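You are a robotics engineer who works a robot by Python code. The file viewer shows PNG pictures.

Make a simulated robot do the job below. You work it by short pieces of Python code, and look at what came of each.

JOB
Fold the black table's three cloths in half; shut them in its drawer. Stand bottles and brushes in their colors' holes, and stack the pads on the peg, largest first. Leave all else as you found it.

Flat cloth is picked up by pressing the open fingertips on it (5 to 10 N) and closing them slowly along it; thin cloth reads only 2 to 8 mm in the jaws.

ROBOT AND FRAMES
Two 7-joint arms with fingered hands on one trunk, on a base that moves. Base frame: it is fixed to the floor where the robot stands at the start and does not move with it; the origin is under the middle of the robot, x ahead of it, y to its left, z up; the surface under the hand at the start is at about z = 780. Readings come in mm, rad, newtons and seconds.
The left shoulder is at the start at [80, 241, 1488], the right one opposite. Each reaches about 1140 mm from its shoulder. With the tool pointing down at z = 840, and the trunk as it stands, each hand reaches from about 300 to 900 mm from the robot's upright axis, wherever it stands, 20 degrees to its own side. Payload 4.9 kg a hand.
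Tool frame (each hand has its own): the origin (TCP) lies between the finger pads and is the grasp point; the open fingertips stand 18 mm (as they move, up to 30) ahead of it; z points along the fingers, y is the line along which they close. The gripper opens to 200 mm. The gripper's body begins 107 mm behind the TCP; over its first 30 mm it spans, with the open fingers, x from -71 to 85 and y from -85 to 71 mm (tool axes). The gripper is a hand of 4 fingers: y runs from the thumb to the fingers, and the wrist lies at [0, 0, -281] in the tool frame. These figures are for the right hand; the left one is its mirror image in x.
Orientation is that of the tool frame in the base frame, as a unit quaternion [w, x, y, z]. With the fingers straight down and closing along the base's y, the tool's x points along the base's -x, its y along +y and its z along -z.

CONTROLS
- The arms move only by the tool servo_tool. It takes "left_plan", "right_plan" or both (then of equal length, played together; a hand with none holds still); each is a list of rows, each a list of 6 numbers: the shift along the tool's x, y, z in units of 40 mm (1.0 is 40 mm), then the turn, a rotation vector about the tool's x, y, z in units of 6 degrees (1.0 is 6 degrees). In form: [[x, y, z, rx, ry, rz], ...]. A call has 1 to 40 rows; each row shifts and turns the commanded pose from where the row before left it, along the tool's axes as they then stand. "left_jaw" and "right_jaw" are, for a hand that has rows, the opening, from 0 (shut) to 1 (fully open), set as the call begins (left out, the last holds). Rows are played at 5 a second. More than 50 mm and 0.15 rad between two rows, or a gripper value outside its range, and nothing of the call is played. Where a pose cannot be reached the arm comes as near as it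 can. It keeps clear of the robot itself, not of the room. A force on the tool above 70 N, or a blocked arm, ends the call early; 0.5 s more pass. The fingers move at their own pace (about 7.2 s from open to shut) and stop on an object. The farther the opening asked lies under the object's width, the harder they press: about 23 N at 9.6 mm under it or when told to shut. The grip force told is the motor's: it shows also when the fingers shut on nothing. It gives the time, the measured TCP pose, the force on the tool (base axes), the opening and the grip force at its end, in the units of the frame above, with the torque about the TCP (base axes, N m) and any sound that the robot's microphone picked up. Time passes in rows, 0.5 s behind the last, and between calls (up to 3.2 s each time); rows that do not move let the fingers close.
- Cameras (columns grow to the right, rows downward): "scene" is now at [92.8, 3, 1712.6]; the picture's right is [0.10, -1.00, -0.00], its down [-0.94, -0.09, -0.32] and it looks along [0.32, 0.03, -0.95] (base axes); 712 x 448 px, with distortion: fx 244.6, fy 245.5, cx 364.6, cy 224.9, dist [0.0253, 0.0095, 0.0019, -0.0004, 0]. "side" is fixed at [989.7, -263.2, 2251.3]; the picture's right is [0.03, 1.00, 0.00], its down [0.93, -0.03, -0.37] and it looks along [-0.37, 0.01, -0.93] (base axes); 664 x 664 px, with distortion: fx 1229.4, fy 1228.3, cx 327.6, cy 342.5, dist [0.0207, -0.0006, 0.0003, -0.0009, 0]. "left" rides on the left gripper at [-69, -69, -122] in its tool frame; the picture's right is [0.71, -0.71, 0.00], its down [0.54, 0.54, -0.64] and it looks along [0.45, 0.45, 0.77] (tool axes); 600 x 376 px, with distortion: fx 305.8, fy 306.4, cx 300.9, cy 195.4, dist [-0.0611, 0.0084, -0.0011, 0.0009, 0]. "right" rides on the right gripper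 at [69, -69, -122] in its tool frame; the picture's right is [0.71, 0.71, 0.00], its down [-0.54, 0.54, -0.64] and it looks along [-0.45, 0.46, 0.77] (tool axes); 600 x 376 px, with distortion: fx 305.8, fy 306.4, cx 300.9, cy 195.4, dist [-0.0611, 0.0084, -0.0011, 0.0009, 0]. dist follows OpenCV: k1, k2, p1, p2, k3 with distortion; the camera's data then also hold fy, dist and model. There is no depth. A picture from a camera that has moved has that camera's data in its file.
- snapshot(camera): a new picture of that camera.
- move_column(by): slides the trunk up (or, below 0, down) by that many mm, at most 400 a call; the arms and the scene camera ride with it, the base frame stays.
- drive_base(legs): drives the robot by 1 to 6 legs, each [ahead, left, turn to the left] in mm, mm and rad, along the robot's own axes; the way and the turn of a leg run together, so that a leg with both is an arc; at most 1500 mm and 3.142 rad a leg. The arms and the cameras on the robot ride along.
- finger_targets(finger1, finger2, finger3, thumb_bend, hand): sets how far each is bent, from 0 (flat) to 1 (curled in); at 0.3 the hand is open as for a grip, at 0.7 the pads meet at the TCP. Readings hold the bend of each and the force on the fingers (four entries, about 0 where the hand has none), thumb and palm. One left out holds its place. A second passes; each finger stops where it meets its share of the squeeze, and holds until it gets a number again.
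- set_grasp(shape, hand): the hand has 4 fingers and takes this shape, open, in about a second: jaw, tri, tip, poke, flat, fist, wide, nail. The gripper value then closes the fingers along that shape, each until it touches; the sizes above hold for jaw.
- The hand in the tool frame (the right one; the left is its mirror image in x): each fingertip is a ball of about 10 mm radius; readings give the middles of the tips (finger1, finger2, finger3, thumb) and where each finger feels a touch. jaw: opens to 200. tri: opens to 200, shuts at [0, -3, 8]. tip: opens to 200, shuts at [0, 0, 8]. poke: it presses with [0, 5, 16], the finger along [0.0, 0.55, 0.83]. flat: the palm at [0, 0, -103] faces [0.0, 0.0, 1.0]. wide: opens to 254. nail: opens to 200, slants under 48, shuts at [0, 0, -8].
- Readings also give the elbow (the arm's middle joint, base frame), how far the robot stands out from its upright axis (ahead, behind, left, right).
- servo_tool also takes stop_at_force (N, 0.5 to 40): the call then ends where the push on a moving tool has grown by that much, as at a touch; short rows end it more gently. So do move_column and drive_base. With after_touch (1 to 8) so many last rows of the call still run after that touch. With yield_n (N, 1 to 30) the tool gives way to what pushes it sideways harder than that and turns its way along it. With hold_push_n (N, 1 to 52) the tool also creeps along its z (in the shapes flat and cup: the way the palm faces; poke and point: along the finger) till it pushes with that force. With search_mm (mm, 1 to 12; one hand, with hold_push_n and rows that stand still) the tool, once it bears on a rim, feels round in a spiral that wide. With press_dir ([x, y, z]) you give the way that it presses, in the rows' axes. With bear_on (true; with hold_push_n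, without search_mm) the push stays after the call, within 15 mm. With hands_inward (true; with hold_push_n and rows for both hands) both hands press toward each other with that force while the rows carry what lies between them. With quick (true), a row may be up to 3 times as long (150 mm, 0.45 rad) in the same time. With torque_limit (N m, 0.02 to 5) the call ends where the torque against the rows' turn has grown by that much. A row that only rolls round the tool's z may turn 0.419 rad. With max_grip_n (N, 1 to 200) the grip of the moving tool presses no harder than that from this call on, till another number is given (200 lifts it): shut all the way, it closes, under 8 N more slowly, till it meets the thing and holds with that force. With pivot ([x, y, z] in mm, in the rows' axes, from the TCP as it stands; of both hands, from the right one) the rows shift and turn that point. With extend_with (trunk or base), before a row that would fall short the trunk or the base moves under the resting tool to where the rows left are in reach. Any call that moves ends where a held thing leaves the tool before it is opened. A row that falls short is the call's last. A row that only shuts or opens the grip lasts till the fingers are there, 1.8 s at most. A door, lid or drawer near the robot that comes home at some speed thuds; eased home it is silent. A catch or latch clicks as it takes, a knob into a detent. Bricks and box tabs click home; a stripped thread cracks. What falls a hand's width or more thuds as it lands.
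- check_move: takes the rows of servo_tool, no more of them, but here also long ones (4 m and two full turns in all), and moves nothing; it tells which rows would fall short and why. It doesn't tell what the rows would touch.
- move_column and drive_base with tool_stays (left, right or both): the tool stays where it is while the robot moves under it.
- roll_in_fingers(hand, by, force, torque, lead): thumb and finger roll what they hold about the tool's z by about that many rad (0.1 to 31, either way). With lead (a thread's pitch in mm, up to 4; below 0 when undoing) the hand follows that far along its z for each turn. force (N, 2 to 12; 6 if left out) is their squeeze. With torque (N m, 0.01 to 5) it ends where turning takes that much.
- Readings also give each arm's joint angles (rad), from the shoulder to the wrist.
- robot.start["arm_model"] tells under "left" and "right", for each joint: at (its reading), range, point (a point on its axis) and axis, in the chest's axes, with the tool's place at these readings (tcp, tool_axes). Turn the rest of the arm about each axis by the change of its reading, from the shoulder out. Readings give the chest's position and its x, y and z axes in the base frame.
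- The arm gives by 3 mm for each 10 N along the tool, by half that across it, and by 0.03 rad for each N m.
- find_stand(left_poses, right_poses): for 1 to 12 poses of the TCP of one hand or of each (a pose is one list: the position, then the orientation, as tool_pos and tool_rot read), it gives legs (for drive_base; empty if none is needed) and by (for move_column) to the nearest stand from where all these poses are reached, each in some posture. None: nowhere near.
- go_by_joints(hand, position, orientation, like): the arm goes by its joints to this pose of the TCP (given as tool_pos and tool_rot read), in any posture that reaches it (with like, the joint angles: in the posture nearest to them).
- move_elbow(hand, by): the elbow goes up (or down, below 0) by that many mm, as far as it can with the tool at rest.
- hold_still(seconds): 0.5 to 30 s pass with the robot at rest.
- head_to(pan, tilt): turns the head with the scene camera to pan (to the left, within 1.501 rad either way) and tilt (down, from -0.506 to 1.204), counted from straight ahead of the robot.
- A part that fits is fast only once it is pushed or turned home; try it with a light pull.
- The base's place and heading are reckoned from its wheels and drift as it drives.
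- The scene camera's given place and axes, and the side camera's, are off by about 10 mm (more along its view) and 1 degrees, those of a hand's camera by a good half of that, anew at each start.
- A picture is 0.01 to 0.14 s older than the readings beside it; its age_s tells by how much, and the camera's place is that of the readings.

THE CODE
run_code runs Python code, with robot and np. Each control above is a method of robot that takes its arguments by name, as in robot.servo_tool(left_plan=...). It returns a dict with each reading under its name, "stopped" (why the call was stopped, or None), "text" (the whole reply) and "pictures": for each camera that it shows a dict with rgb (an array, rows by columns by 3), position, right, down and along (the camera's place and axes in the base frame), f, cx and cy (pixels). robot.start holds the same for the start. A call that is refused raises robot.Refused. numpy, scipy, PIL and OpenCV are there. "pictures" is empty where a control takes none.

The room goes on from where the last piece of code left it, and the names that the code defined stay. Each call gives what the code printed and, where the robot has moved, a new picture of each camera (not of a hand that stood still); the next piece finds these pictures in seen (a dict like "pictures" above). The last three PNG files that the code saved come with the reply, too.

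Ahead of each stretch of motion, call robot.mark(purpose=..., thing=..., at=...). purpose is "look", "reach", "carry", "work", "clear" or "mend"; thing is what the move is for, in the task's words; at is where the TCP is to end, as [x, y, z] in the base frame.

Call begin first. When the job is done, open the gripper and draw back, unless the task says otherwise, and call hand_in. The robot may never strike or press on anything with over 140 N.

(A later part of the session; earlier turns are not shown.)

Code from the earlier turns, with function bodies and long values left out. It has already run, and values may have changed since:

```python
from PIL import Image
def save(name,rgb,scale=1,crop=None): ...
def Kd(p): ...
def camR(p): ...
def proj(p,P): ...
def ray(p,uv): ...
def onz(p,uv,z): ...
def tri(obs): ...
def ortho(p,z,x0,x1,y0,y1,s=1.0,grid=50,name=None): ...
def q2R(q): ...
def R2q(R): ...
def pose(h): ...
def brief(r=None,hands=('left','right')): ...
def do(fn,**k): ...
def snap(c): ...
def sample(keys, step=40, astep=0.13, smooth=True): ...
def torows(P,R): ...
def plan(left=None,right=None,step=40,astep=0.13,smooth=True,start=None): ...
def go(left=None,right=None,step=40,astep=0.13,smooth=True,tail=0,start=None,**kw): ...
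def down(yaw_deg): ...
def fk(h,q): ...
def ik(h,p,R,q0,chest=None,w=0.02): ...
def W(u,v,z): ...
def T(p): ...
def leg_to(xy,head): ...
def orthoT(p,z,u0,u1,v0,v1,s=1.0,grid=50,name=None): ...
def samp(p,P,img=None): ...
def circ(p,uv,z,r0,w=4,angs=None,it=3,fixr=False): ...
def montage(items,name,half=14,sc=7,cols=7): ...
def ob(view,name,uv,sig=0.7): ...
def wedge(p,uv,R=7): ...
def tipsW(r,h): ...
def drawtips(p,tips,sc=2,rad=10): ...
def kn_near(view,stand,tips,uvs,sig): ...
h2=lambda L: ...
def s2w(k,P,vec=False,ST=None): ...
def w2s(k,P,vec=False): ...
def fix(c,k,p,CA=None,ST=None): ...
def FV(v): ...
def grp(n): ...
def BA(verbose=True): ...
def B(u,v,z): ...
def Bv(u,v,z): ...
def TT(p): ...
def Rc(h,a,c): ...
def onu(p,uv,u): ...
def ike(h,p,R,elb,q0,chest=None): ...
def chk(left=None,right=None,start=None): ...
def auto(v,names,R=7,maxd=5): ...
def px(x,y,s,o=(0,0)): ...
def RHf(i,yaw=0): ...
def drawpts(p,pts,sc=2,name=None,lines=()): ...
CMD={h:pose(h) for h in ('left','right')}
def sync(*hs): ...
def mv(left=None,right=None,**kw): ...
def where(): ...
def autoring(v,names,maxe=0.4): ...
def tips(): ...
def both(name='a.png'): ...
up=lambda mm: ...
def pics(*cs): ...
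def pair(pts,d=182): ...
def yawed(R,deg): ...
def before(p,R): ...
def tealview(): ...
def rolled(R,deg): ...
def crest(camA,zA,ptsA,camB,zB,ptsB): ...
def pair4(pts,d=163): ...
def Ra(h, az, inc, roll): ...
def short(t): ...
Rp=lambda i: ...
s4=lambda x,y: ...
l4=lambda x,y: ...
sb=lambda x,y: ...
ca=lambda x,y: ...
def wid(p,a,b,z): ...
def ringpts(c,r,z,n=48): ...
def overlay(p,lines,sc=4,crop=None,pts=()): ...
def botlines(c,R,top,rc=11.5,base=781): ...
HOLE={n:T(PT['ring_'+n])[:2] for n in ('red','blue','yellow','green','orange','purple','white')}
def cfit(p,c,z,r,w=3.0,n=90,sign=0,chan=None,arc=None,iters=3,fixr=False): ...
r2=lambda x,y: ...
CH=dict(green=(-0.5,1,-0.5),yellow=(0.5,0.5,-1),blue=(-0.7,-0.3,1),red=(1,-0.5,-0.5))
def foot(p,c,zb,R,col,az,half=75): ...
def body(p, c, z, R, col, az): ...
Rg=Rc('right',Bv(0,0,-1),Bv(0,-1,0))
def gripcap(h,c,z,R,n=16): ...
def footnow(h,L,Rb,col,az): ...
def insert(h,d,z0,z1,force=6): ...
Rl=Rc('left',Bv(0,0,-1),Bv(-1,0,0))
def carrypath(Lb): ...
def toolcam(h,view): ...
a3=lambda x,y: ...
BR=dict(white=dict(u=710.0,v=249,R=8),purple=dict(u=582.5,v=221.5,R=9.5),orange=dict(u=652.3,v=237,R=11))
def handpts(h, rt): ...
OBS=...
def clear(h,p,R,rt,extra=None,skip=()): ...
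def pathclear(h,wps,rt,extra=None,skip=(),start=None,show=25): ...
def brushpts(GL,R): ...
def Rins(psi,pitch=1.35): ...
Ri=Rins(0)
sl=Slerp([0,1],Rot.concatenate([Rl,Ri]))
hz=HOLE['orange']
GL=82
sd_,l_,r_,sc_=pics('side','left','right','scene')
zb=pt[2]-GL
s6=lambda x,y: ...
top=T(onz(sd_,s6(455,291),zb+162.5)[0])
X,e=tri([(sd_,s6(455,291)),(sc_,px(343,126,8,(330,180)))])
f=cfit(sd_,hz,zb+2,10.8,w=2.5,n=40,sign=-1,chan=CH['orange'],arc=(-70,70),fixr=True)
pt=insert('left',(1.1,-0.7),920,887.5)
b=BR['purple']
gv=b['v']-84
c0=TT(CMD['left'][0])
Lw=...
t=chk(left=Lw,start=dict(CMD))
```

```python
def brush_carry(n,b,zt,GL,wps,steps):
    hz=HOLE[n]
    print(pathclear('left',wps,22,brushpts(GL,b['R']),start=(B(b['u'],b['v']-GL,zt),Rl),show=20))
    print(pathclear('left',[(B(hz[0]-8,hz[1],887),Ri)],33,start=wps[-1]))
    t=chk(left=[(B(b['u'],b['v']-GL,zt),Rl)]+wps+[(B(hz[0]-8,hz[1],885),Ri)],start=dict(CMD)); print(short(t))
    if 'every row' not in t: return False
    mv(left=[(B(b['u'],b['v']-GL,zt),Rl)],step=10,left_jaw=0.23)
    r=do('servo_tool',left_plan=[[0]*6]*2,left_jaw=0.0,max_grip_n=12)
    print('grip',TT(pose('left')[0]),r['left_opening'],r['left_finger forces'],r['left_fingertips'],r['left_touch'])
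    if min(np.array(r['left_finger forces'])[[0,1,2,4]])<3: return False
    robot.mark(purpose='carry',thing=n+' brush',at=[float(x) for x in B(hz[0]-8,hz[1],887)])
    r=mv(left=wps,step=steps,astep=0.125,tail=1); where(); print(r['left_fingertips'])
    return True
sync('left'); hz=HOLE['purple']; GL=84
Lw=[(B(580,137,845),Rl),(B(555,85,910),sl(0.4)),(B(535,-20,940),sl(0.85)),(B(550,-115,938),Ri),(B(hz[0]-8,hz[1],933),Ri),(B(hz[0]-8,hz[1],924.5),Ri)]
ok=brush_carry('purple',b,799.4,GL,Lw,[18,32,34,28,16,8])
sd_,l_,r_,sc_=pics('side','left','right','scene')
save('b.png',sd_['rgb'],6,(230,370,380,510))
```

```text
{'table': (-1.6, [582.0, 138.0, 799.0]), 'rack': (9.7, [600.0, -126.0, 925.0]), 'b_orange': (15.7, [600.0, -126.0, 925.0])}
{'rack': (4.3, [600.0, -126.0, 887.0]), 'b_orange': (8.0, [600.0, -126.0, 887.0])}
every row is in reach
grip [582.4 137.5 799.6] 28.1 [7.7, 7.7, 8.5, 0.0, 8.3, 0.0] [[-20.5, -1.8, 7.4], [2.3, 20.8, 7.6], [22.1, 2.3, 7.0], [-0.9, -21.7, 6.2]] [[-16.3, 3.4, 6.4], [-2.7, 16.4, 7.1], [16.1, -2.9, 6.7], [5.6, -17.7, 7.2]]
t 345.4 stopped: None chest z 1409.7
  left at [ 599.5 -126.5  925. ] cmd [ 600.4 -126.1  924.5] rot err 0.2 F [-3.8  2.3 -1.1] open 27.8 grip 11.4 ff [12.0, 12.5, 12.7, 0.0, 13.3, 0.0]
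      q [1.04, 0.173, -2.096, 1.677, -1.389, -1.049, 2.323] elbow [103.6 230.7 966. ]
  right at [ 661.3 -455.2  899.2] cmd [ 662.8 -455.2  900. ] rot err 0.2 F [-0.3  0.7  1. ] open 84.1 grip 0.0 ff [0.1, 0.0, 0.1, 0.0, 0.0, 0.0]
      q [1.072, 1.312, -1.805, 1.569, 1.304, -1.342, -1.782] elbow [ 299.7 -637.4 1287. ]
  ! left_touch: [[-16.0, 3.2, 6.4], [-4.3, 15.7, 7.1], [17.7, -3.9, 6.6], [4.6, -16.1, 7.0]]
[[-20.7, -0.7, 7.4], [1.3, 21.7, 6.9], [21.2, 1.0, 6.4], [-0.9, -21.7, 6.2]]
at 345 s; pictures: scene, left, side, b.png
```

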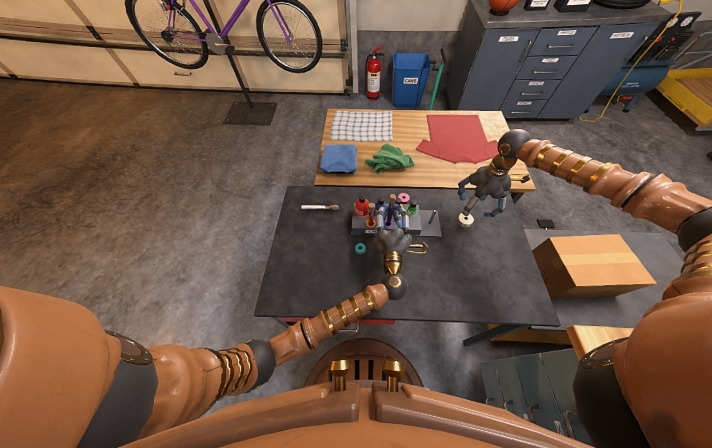

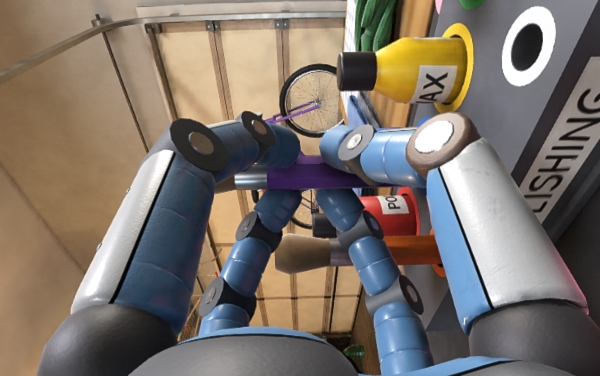

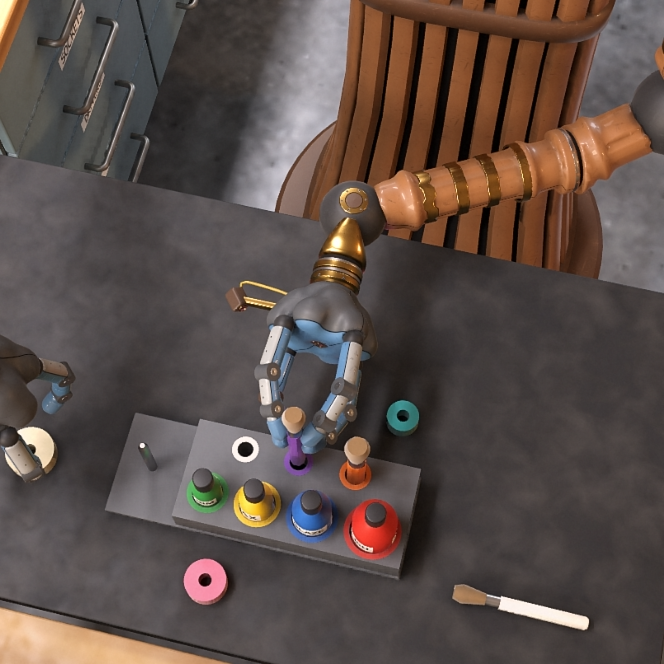

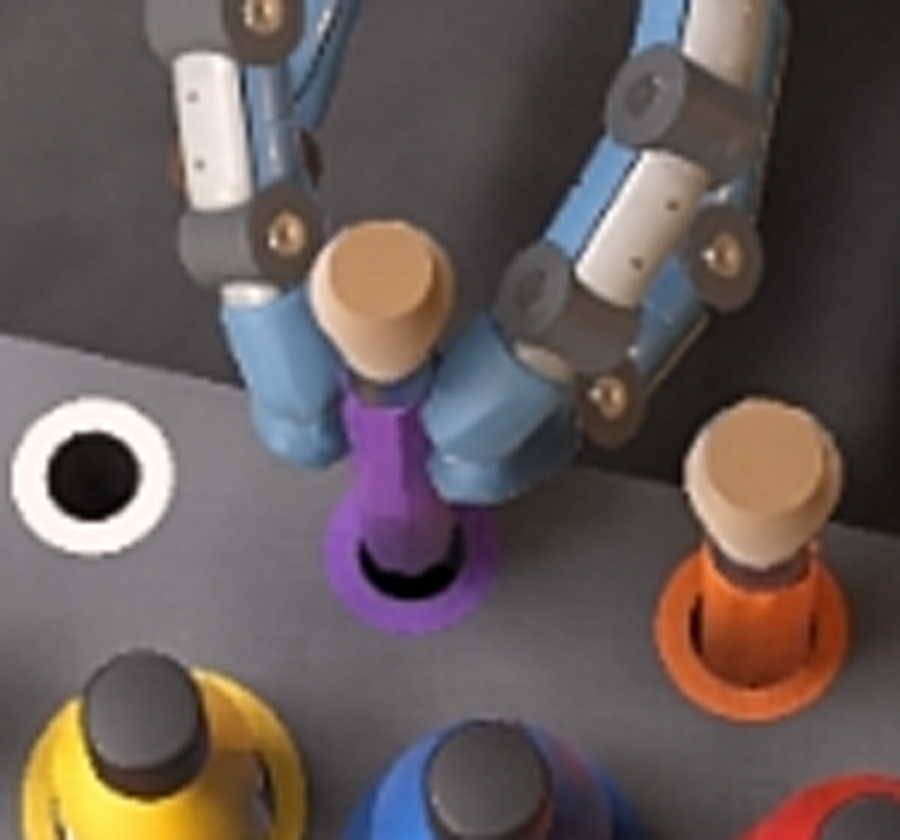

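```python
pt=TT(pose('left')[0]); zb=pt[2]-GL
s6=lambda x,y:px(x,y,6,(230,370))
top=T(onz(sd_,s6(381,270),zb+162.5)[0]); print('top',top,' orange top',T(onz(sd_,s6(765,456),787.5+162.5)[0]))
f=cfit(sd_,hz,zb+2,9.3,w=2.5,n=40,sign=-1,chan=CH['purple'],arc=(-65,65),fixr=True); print('butt',f)
Image.fromarray(overlay(sd_,[ringpts(f[0],9.3,zb+2),ringpts(top,8.5,zb+162.5),ringpts(hz,10.8,830.6)],12,(270,400,325,485))).save('a.png')
```

```text
top [ 607.9 -126.2 1003.5]  orange top [609.5 -54.6 950. ]
butt (array([ 607.9, -126.5]), 9.3, 0.26, np.float64(0.92))
at 345 s; pictures: a.png
```

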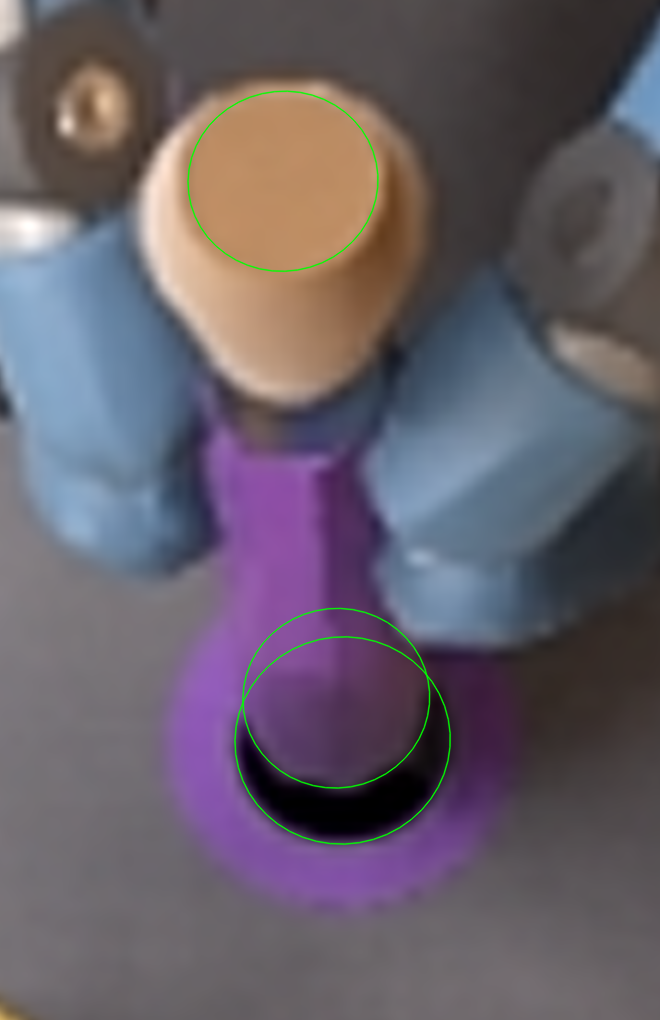

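```python
pt=insert('left',(0.4,0.3),922,886)
print('butt z',pt[2]-GL)
if pt[2]-GL<810:
    robot.mark(purpose='clear',thing='purple brush',at=[float(x) for x in B(550,hz[1],900)])
    r=do('servo_tool',left_plan=[[0]*6]*2,left_jaw=0.24)
    save('b.png',snap('left')['rgb'],2)
    OBS['b_purple']=(*HOLE['purple'],[(13,950)])
    b=BR['white']; gv=b['v']-85; c0=TT(CMD['left'][0])
    Lw=[(B(565,c0[1],889),Ri),(B(535,-80,915),sl(0.9)),(B(545,40,935),sl(0.45)),(B(650,150,905),sl(0.05)),(B(b['u'],gv,860),Rl),(B(b['u'],gv,826),Rl)]
    pc=pathclear('left',Lw,34,skip=('b_purple',)); print(pc); print(pathclear('left',Lw[1:],34,start=Lw[0]))
    t=chk(left=Lw,start=dict(CMD)); print(short(t))
    if 'every row' in t and min(v[0] for v in pc.values())>2:
        robot.mark(purpose='reach',thing='white brush',at=[float(x) for x in B(b['u'],gv,799.3)])
        r=mv(left=Lw,step=[14,28,38,38,28,16],astep=0.13,tail=1,left_jaw=0.24); where(); print(r['left_fingertips'])
        lv,=pics('left')
        save('a.png',orthoT(lv,790,620,780,40,270,4))
```

```text
ended [ 600.4 -126.4  887. ] F [-5.3  2.2  1. ] stopped False [12.0, 12.6, 13.0, 0.0, 13.6, 0.1] []
butt z 803.0000000000002
{'rack': (2.7, [601.0, -126.0, 886.0]), 'b_orange': (6.9, [601.0, -126.0, 886.0])}
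{'rack': (20.4, [565.0, -126.0, 889.0]), 'b_purple': (19.2, [565.0, -126.0, 889.0])}
every row is in reach
t 355.6 stopped: None chest z 1410.6
  left at [709.4 164.  826. ] cmd [710. 164. 826.] rot err 0.2 F [ 0.9  0.8 -0.2] open 47.3 grip 0.2 ff [0.1, 0.1, 0.1, 0.0, 0.1, 0.0]
      q [0.501, 1.484, -2.187, 1.347, 1.618, -0.946, 0.056] elbow [ 446.9  388.8 1348. ]
  right at [ 661.3 -455.1  899.1] cmd [ 662.8 -455.2  900. ] rot err 0.2 F [ 0.3 -1.2  0.1] open 84.1 grip 0.1 ff [0.0, 0.0, 0.0, 0.1, 0.0, 0.0]
      q [1.077, 1.312, -1.806, 1.574, 1.302, -1.34, -1.782] elbow [ 297.8 -637.9 1287. ]
[[-32.3, -0.3, 7.5], [0.7, 33.3, 7.7], [34.5, -0.5, 8.2], [0.5, -33.9, 7.7]]
at 356 s; pictures: scene, left, side, b.png, a.png
```

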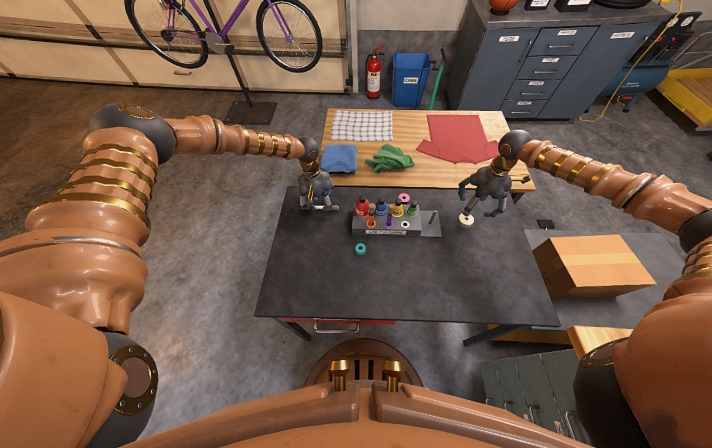

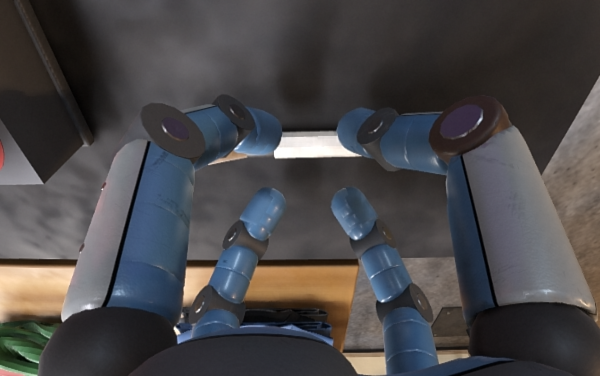

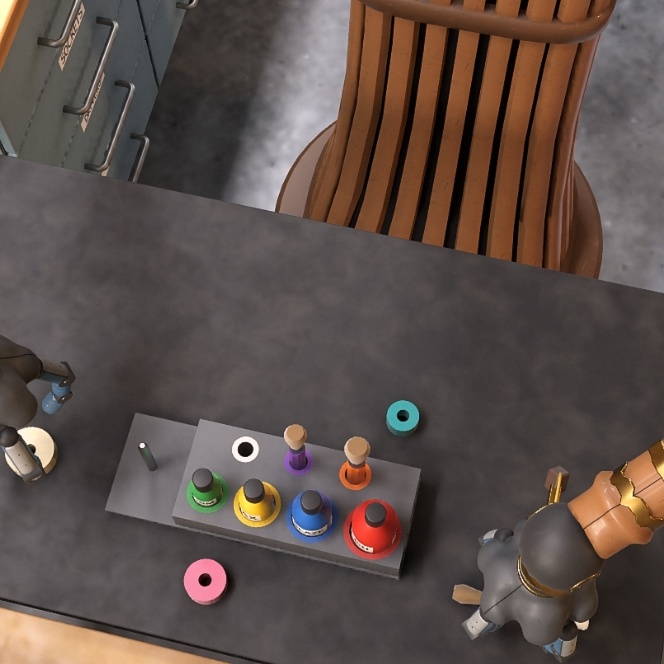

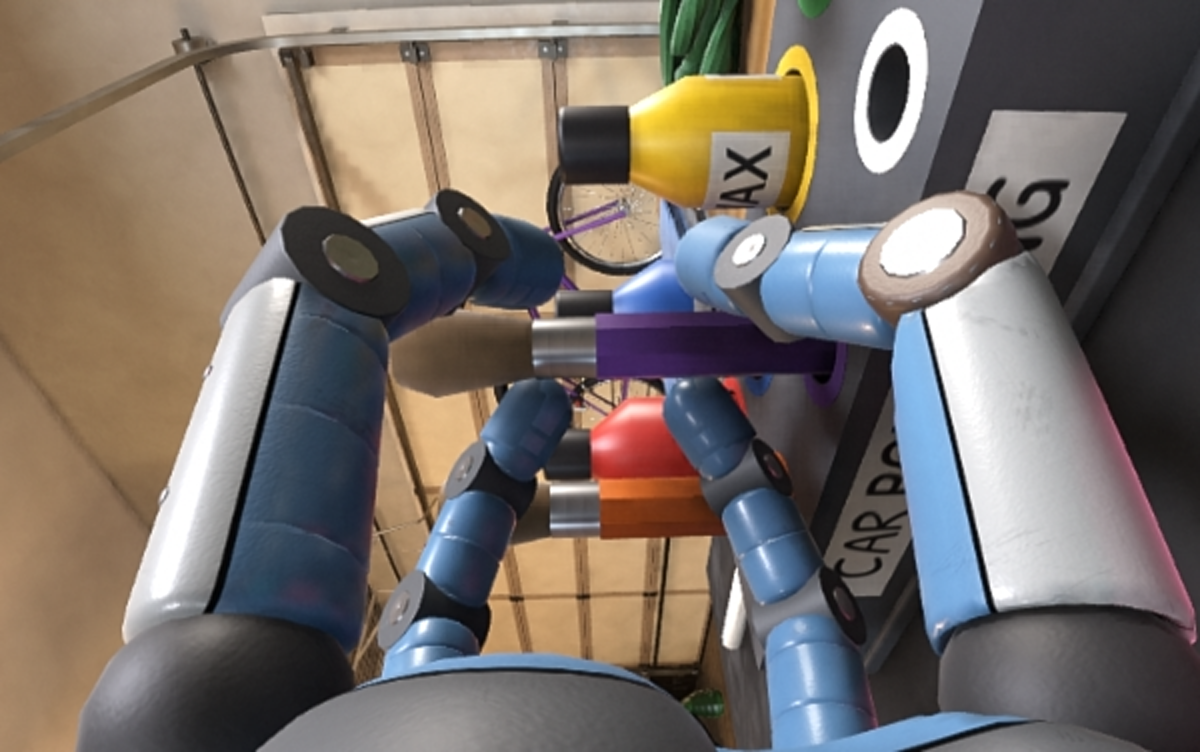

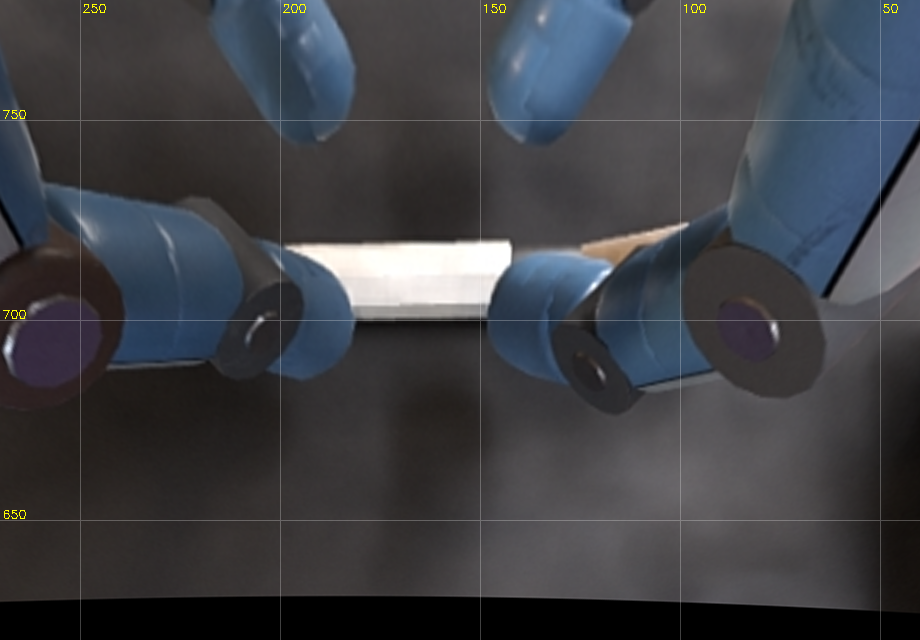

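```python
sync('left'); hz=HOLE['white']; GL=85; b['u']=709.8
Lw=[(B(705,164,845),Rl),(B(625,130,915),sl(0.3)),(B(540,10,940),sl(0.8)),(B(535,-110,940),Ri),(B(555,-185,938),Ri),(B(hz[0]-9,hz[1],934),Ri),(B(hz[0]-9,hz[1],925.5),Ri)]
ok=brush_carry('white',b,799.0,GL,Lw,[18,32,36,34,26,16,8])
sd_,l_,r_,sc_=pics('side','left','right','scene')
save('b.png',sd_['rgb'],6,(180,360,330,500))
```

```text
{'table': (-0.5, [710.0, 164.0, 799.0]), 'rack': (9.7, [599.0, -192.0, 926.0]), 'b_purple': (13.9, [599.0, -192.0, 926.0])}
{'rack': (4.3, [600.0, -192.0, 887.0]), 'b_purple': (5.8, [600.0, -192.0, 887.0])}
every row is in reach
grip [709.9 163.8 799.4] 21.8 [8.0, 8.5, 9.3, 0.0, 10.5, 0.0] [[-17.7, -2.1, 6.0], [4.0, 16.8, 6.1], [18.1, 4.9, 5.7], [-0.6, -17.5, 7.0]] [[-14.0, 3.6, 5.7], [-0.5, 13.0, 5.3], [13.5, -0.1, 6.2], [4.6, -12.5, 7.0]]
t 365.7 stopped: None chest z 1410.3
  left at [ 599.7 -191.7  926.6] cmd [ 599.5 -192.   925.5] rot err 0.1 F [-3.6  2.7 -1. ] open 23.2 grip 11.7 ff [12.8, 13.2, 14.2, 0.1, 14.6, 0.0]
      q [1.03, -0.106, -1.904, 1.557, -1.627, -0.855, 2.313] elbow [ 48.4 126.3 967. ]
  right at [ 661.3 -455.1  899.1] cmd [ 662.8 -455.2  900. ] rot err 0.2 F [1.1 0.2 0.1] open 84.1 grip 0.0 ff [0.0, 0.1, 0.0, 0.1, 0.1, 0.0]
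      q [1.07, 1.312, -1.805, 1.569, 1.304, -1.34, -1.782] elbow [ 300.7 -637.1 1287. ]
  ! left_touch: [[-14.3, 3.6, 6.6], [-2.1, 13.3, 5.7], [13.8, -1.3, 6.1], [5.2, -11.7, 7.6]]
[[-18.8, -0.7, 6.1], [2.9, 18.2, 6.3], [17.9, 4.0, 6.2], [-0.6, -17.5, 7.0]]
at 366 s; pictures: scene, left, side, b.png
```

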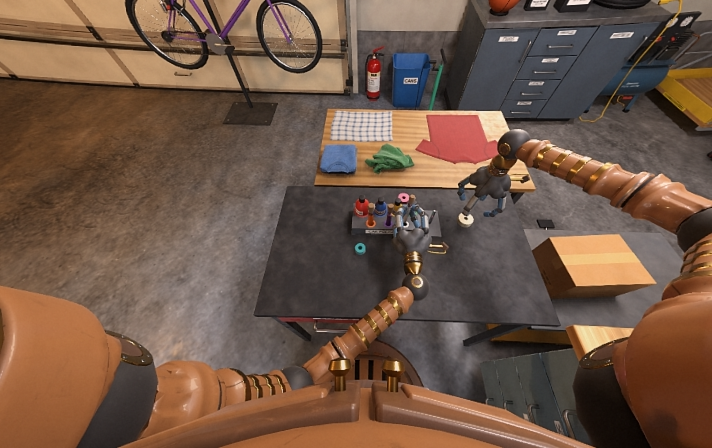

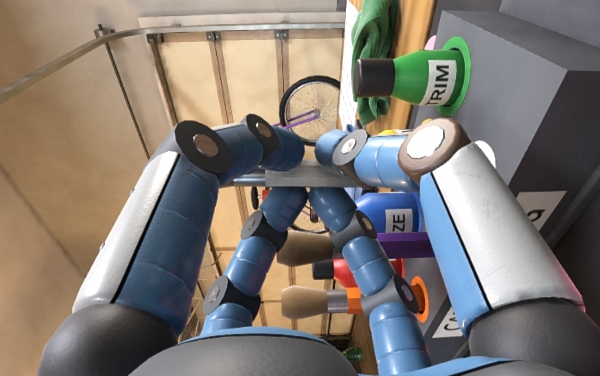

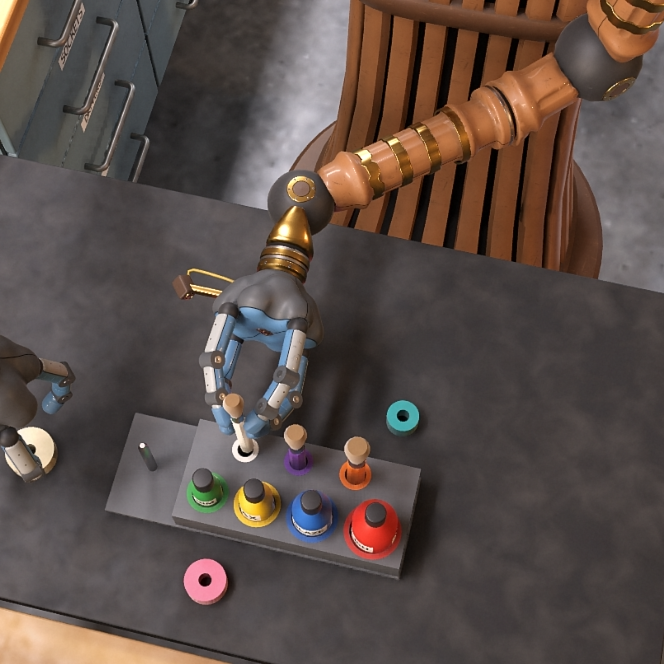

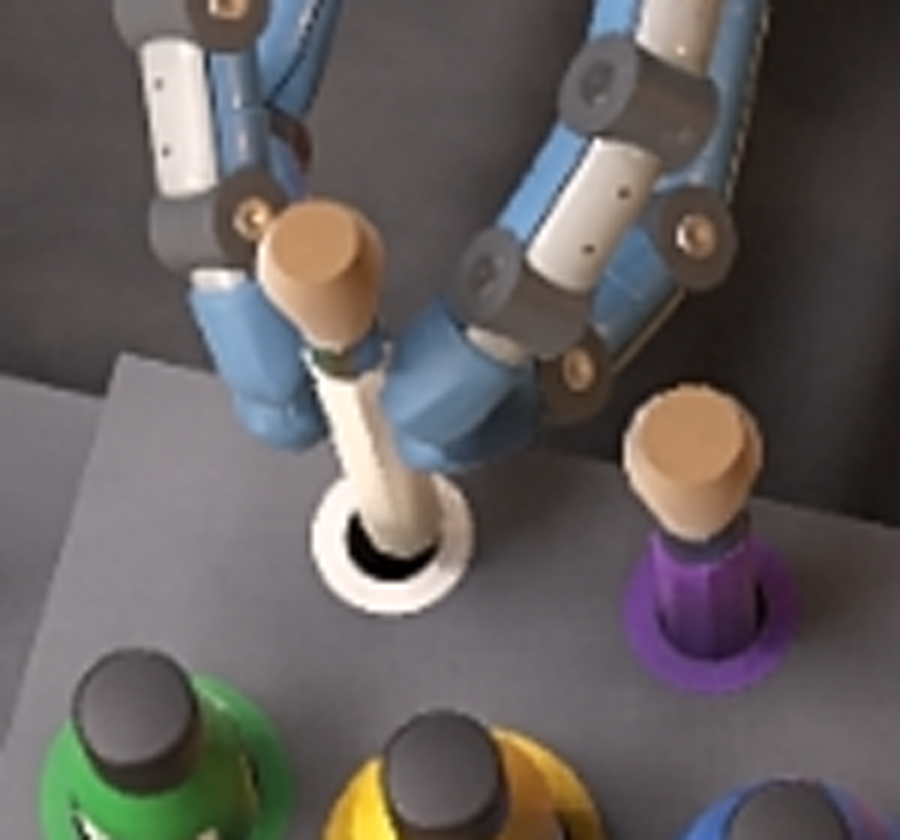

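```python
pt=TT(pose('left')[0]); zb=pt[2]-GL
s6=lambda x,y:px(x,y,6,(180,360))
top=T(onz(sd_,s6(315,241),zb+162.5)[0]); print('top',top,' purple top',T(onz(sd_,s6(693,432),787.5+162.5)[0]))
f=cfit(sd_,hz+[0.5,2.5],zb+2,7.8,w=2.0,n=40,sign=-1,chan=CH['white'],arc=(-90,30),fixr=True); print('butt',f)
Image.fromarray(overlay(sd_,[ringpts(f[0],7.8,zb+2),ringpts(top,7.2,zb+162.5),ringpts(hz,9.4,830.6)],14,(215,385,270,470))).save('a.png')
```

```text
top [ 606.9 -194.3 1004.1]  purple top [ 609.6 -125.4  950. ]
butt (array([ 608.2, -189.2]), 7.8, 0.22, np.float64(0.95))
at 366 s; pictures: a.png
```

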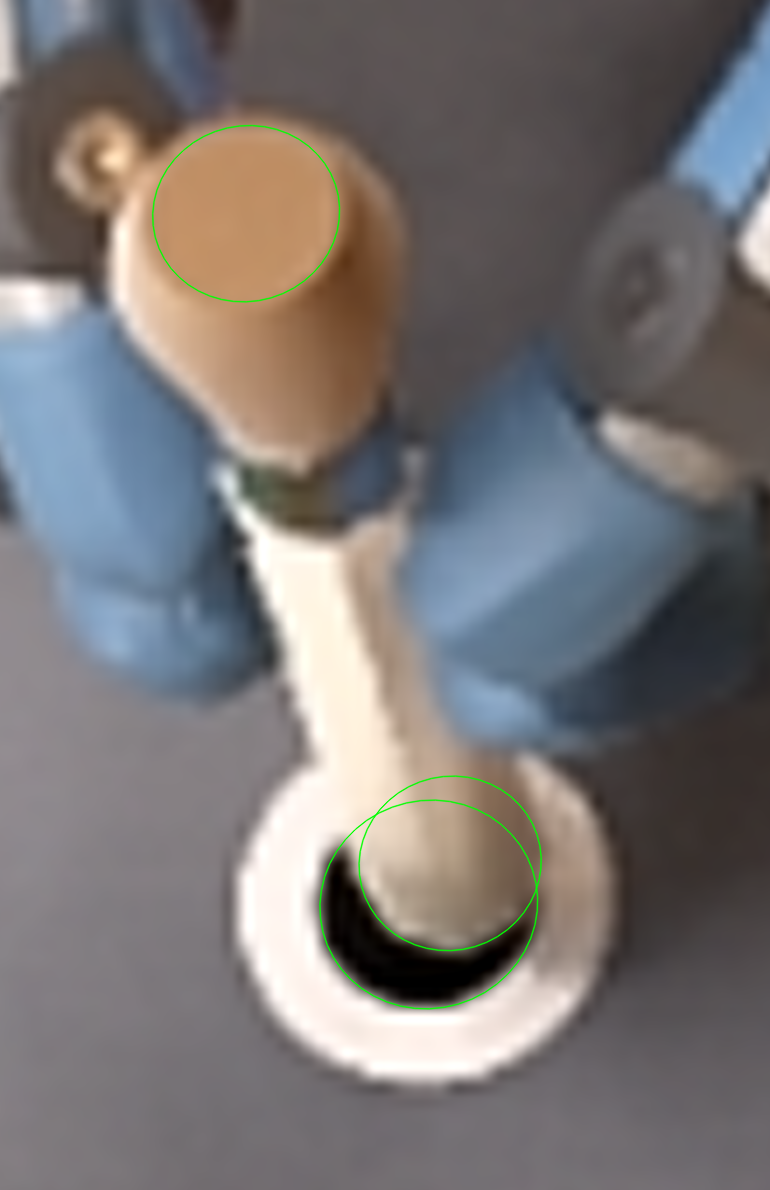

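```python
c=TT(CMD['left'][0]); Rw_=rolled(CMD['left'][1],-1.8)
r=mv(left=[(B(c[0]+0.2,c[1]-0.5,921),Rw_),(B(c[0]+0.2,c[1]-0.5,886),Rw_)],step=[2,5],astep=0.015,smooth=False,stop_at_force=6)
pt=TT(pose('left')[0]); print('ended',pt,T(r['left_ft_force']),r['stopped'],r['left_finger forces'],'butt z',pt[2]-GL)
save('b.png',snap('side')['rgb'],6,(180,360,330,500))
if pt[2]-GL<808 and not r['stopped']:
    robot.mark(purpose='clear',thing='white brush',at=[float(x) for x in B(550,hz[1],900)])
    r=do('servo_tool',left_plan=[[0]*6]*2,left_jaw=0.22); where()
    save('a.png',snap('left')['rgb'],2)
```

```text
ended [ 600.1 -191.9  886.3] [-3.9  2.3 -0.1] None [12.7, 13.3, 14.2, 0.0, 14.9, 0.0] butt z 801.3000000000002
t 369.5 stopped: None chest z 1410.3
  left at [ 599.4 -192.2  886.5] cmd [ 599.7 -192.5  886. ] rot err 0.2 F [-3.2  3.   0.2] open 43.5 grip 0.0 ff [0.0, 0.0, 0.1, 0.0, 0.0, 0.0]
      q [1.066, -0.131, -1.906, 1.449, -1.737, -0.834, 2.477] elbow [ 45.7 117.2 969. ]
  right at [ 661.3 -455.2  899.1] cmd [ 662.8 -455.2  900. ] rot err 0.2 F [1.  0.3 0.1] open 84.1 grip 0.2 ff [0.0, 0.0, 0.1, 0.1, 0.0, 0.0]
      q [1.07, 1.312, -1.805, 1.569, 1.304, -1.34, -1.782] elbow [ 300.7 -637.1 1287. ]
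at 370 s; pictures: scene, left, side, b.png, a.png
```

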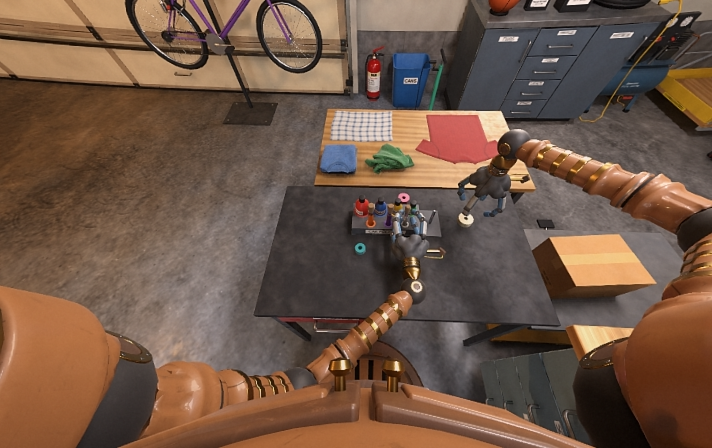

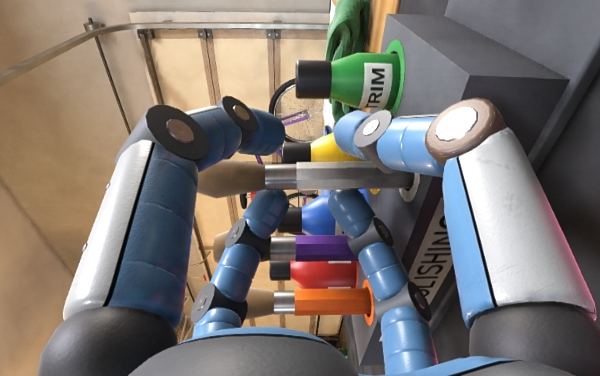

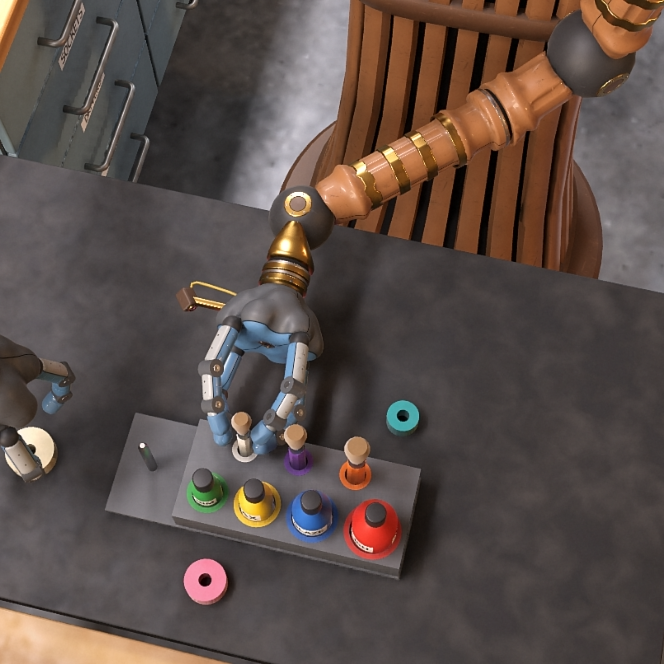

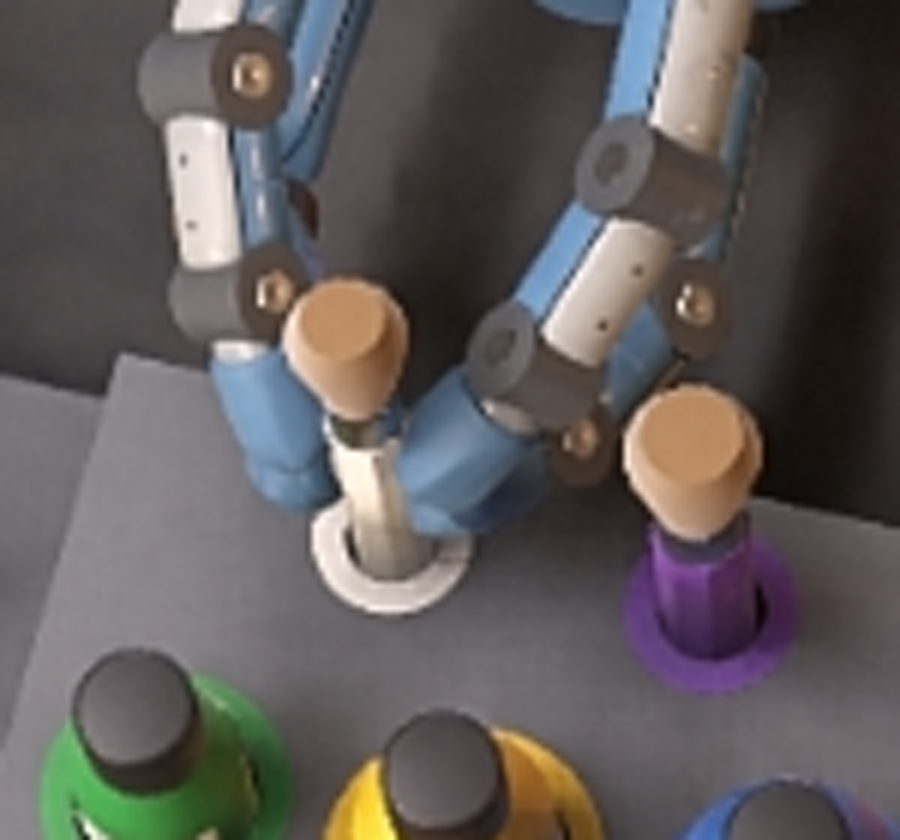

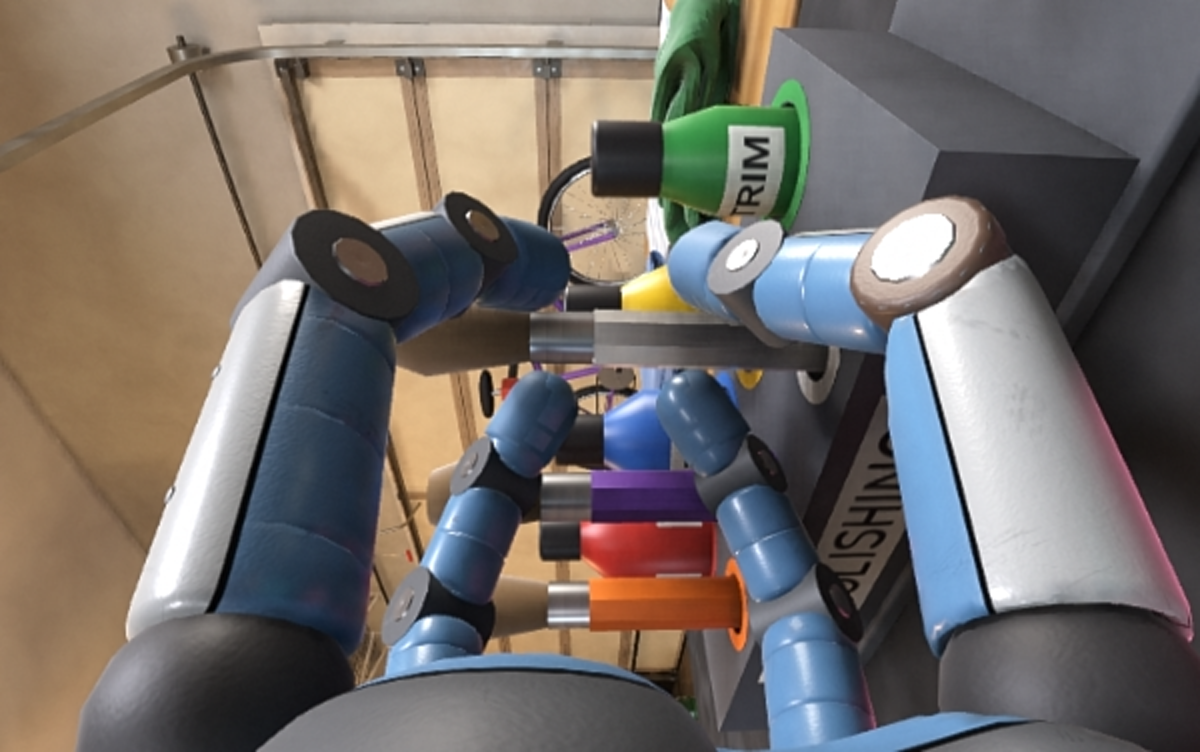

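```python
OBS['b_white']=(*HOLE['white'],[(11.5,950)])
rv,sd_=pics('right','side')
print('white r',cfit(rv,(662.8,-455.2),802,7.7,2),cfit(rv,(662.8,-455.2),802,30,2.5,arc=(10,170)),'side',cfit(sd_,(662.8,-455.2),802,7.7,2))
print('pink side',cfit(sd_,(766.7,-201.3),802,7.7,2),'teal',cfit(sd_,(512.6,-16.8),802,7.7,2))
PEG=np.array([643.9,-303.9])
for n,rt,zs in (('white',43,(828,832,836,840)),('pink',38,(824,828,832,836)),('teal',33,(847,))):
    for z in zs: print(n,z,{k:round(float(v),1) for k,v in clear('right',B(*PEG,z),Rg,rt,skip=('peg',)).items() if v<15})
print('pick pink',{k:round(float(v),1) for k,v in clear('right',B(766.7,-201.3,803),Rg,40).items() if v<15})
print('pick teal',{k:round(float(v),1) for k,v in clear('left',B(512.6,-16.8,803),Rl,38).items() if v<20})
c0=TT(CMD['left'][0])
Lw=[(B(565,c0[1],889),Rw_),(B(520,-150,915),sl(0.85)),(B(480,-60,925),sl(0.35)),(B(505,-20,890),Rl),(B(512.6,-16.8,850),Rl)]
print(pathclear('left',Lw,34,skip=('b_white',)),pathclear('left',Lw[1:],38,start=Lw[0]))
print(short(chk(left=Lw+[(B(512.6,-16.8,803),Rl),(B(505,-30,870),Rl),(B(510,-260,915),Rl),(B(*PEG,915),Rl),(B(*PEG,848),Rl)],start=dict(CMD))))
```

```text
white r (array([ 662.3, -454.5]), 7.71, 0.04, np.float64(1.0)) (array([ 662.4, -454.5]), 30.19, 0.06, np.float64(1.0)) side (array([ 662.7, -455.2]), 7.67, 0.12, np.float64(0.47))
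pink side (array([ 766.8, -201.3]), 7.67, 0.16, np.float64(1.0)) teal (array([512.6, -16.8]), 7.64, 0.09, np.float64(1.0))
white 828 {'rack': -7.6, 'green': 6.6}
white 832 {'rack': -4.0, 'green': 7.9}
white 836 {'rack': -1.0, 'green': 9.8}
white 840 {'rack': 1.8, 'green': 10.4}
pink 824 {'rack': -6.3, 'green': 6.1}
pink 828 {'rack': -5.0, 'green': 6.8}
pink 832 {'rack': -2.3, 'green': 8.1}
pink 836 {'rack': 1.1, 'green': 10.0}
teal 847 {'rack': 11.7, 'green': 11.9}
pick pink {'table': 5.0, 'rack': -0.4, 'yellow': 9.7, 'pad_pink': 5.0}
pick teal {'table': 5.0, 'rack': 11.0, 'pad_teal': 8.0, 'b_orange': 16.1}
{'rack': (2.1, [600.0, -193.0, 886.0]), 'b_orange': (17.2, [513.0, -17.0, 850.0]), 'b_purple': (4.9, [600.0, -193.0, 886.0])} {'rack': (18.2, [565.0, -193.0, 889.0]), 'b_orange': (16.1, [513.0, -17.0, 850.0]), 'b_white': (22.3, [565.0, -193.0, 889.0])}
every row is in reach
at 370 s; pictures: scene, side
```

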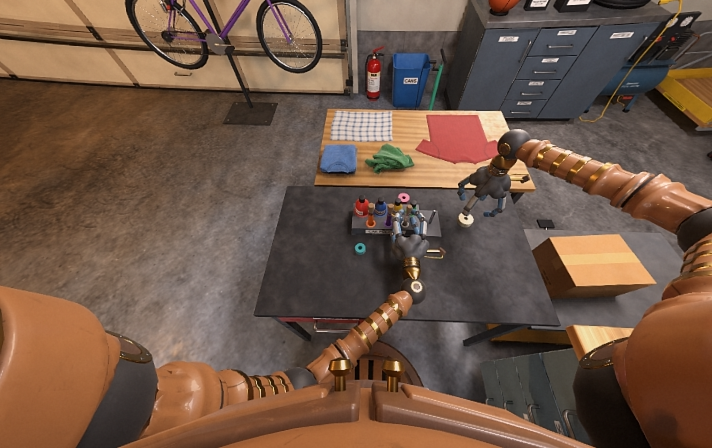

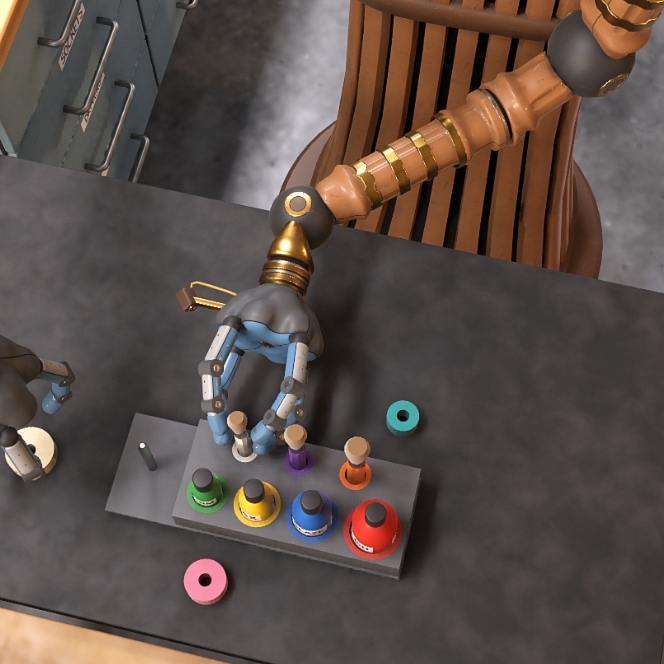

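```python
sync('right'); wp=np.array([662.4,-454.6])
Rw=[(B(661.5,-455,896),Rg),(B(662,-455,880),Rg),(B(*wp,850),Rg),(B(*wp,820),Rg),(B(*wp,803.5),Rg)]
t=chk(left=Lw,right=Rw,start=dict(CMD)); print(short(t))
if 'every row' in t:
    robot.mark(purpose='reach',thing='white pad',at=[float(x) for x in B(*wp,803.5)])
    r=mv(left=Lw,right=Rw,step=[13,28,35,28,14],astep=0.13,left_jaw=0.26,right_jaw=0.37); where()
    if not r['stopped']:
        r=do('servo_tool',right_plan=[[0]*6]*2,right_jaw=0.0,max_grip_n=8); where(); print(r['right_fingertips'])
        rv,=pics('right'); pt=TT(pose('right')[0])
        print(pt,cfit(rv,wp,802,7.7,2.5))
        save('a.png',rv['rgb'],2)
```

```text
every row is in reach
t 375.4 stopped: None chest z 1409.2
  left at [512.5 -16.2 850.7] cmd [512.6 -16.8 850. ] rot err 0.2 F [0.1 1.  0. ] open 51.9 grip 0.1 ff [0.0, 0.0, 0.0, 0.1, 0.0, 0.0]
      q [0.578, 1.047, -1.812, 1.868, 1.0, -1.515, 0.567] elbow [ 384.1  379.8 1178. ]
  right at [ 662.6 -455.1  803.5] cmd [ 662.4 -454.6  803.5] rot err 0.1 F [-0.7 -2.4  1. ] open 74.5 grip 0.0 ff [0.1, 0.0, 0.0, 0.1, 0.0, 0.0]
      q [1.031, 1.203, -1.874, 1.422, 1.229, -1.232, -1.834] elbow [ 304.2 -612.3 1237. ]
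t 377.3 stopped: None chest z 1409.2
  left at [512.4 -16.4 851.1] cmd [512.6 -16.8 850. ] rot err 0.2 F [0.4 0.8 0. ] open 51.9 grip 0.1 ff [0.0, 0.0, 0.0, 0.0, 0.0, 0.0]
      q [0.578, 1.047, -1.812, 1.868, 0.998, -1.515, 0.567] elbow [ 384.1  379.8 1178. ]
  right at [ 662.6 -454.9  803.7] cmd [ 662.4 -454.6  803.5] rot err 0.1 F [-0.7 -2.4  0.9] open 52.2 grip 7.6 ff [6.8, 7.1, 6.4, 0.0, 5.8, 0.0]
      q [1.031, 1.203, -1.874, 1.422, 1.229, -1.232, -1.834] elbow [ 304.2 -612.3 1237. ]
  ! right_touch: [[26.1, 0.5, 7.9], [-0.7, 29.4, 8.3], [-27.7, -1.0, 9.2], [0.9, -28.3, 8.0]]
[[33.7, -0.2, 7.5], [-0.1, 36.6, 8.3], [-34.9, 0.5, 8.0], [0.1, -34.8, 8.1]]
[ 662.6 -454.9  803.7] (array([ 662.7, -453.8]), 7.49, 0.18, np.float64(1.0))
at 377 s; pictures: scene, right, left, side, a.png
```

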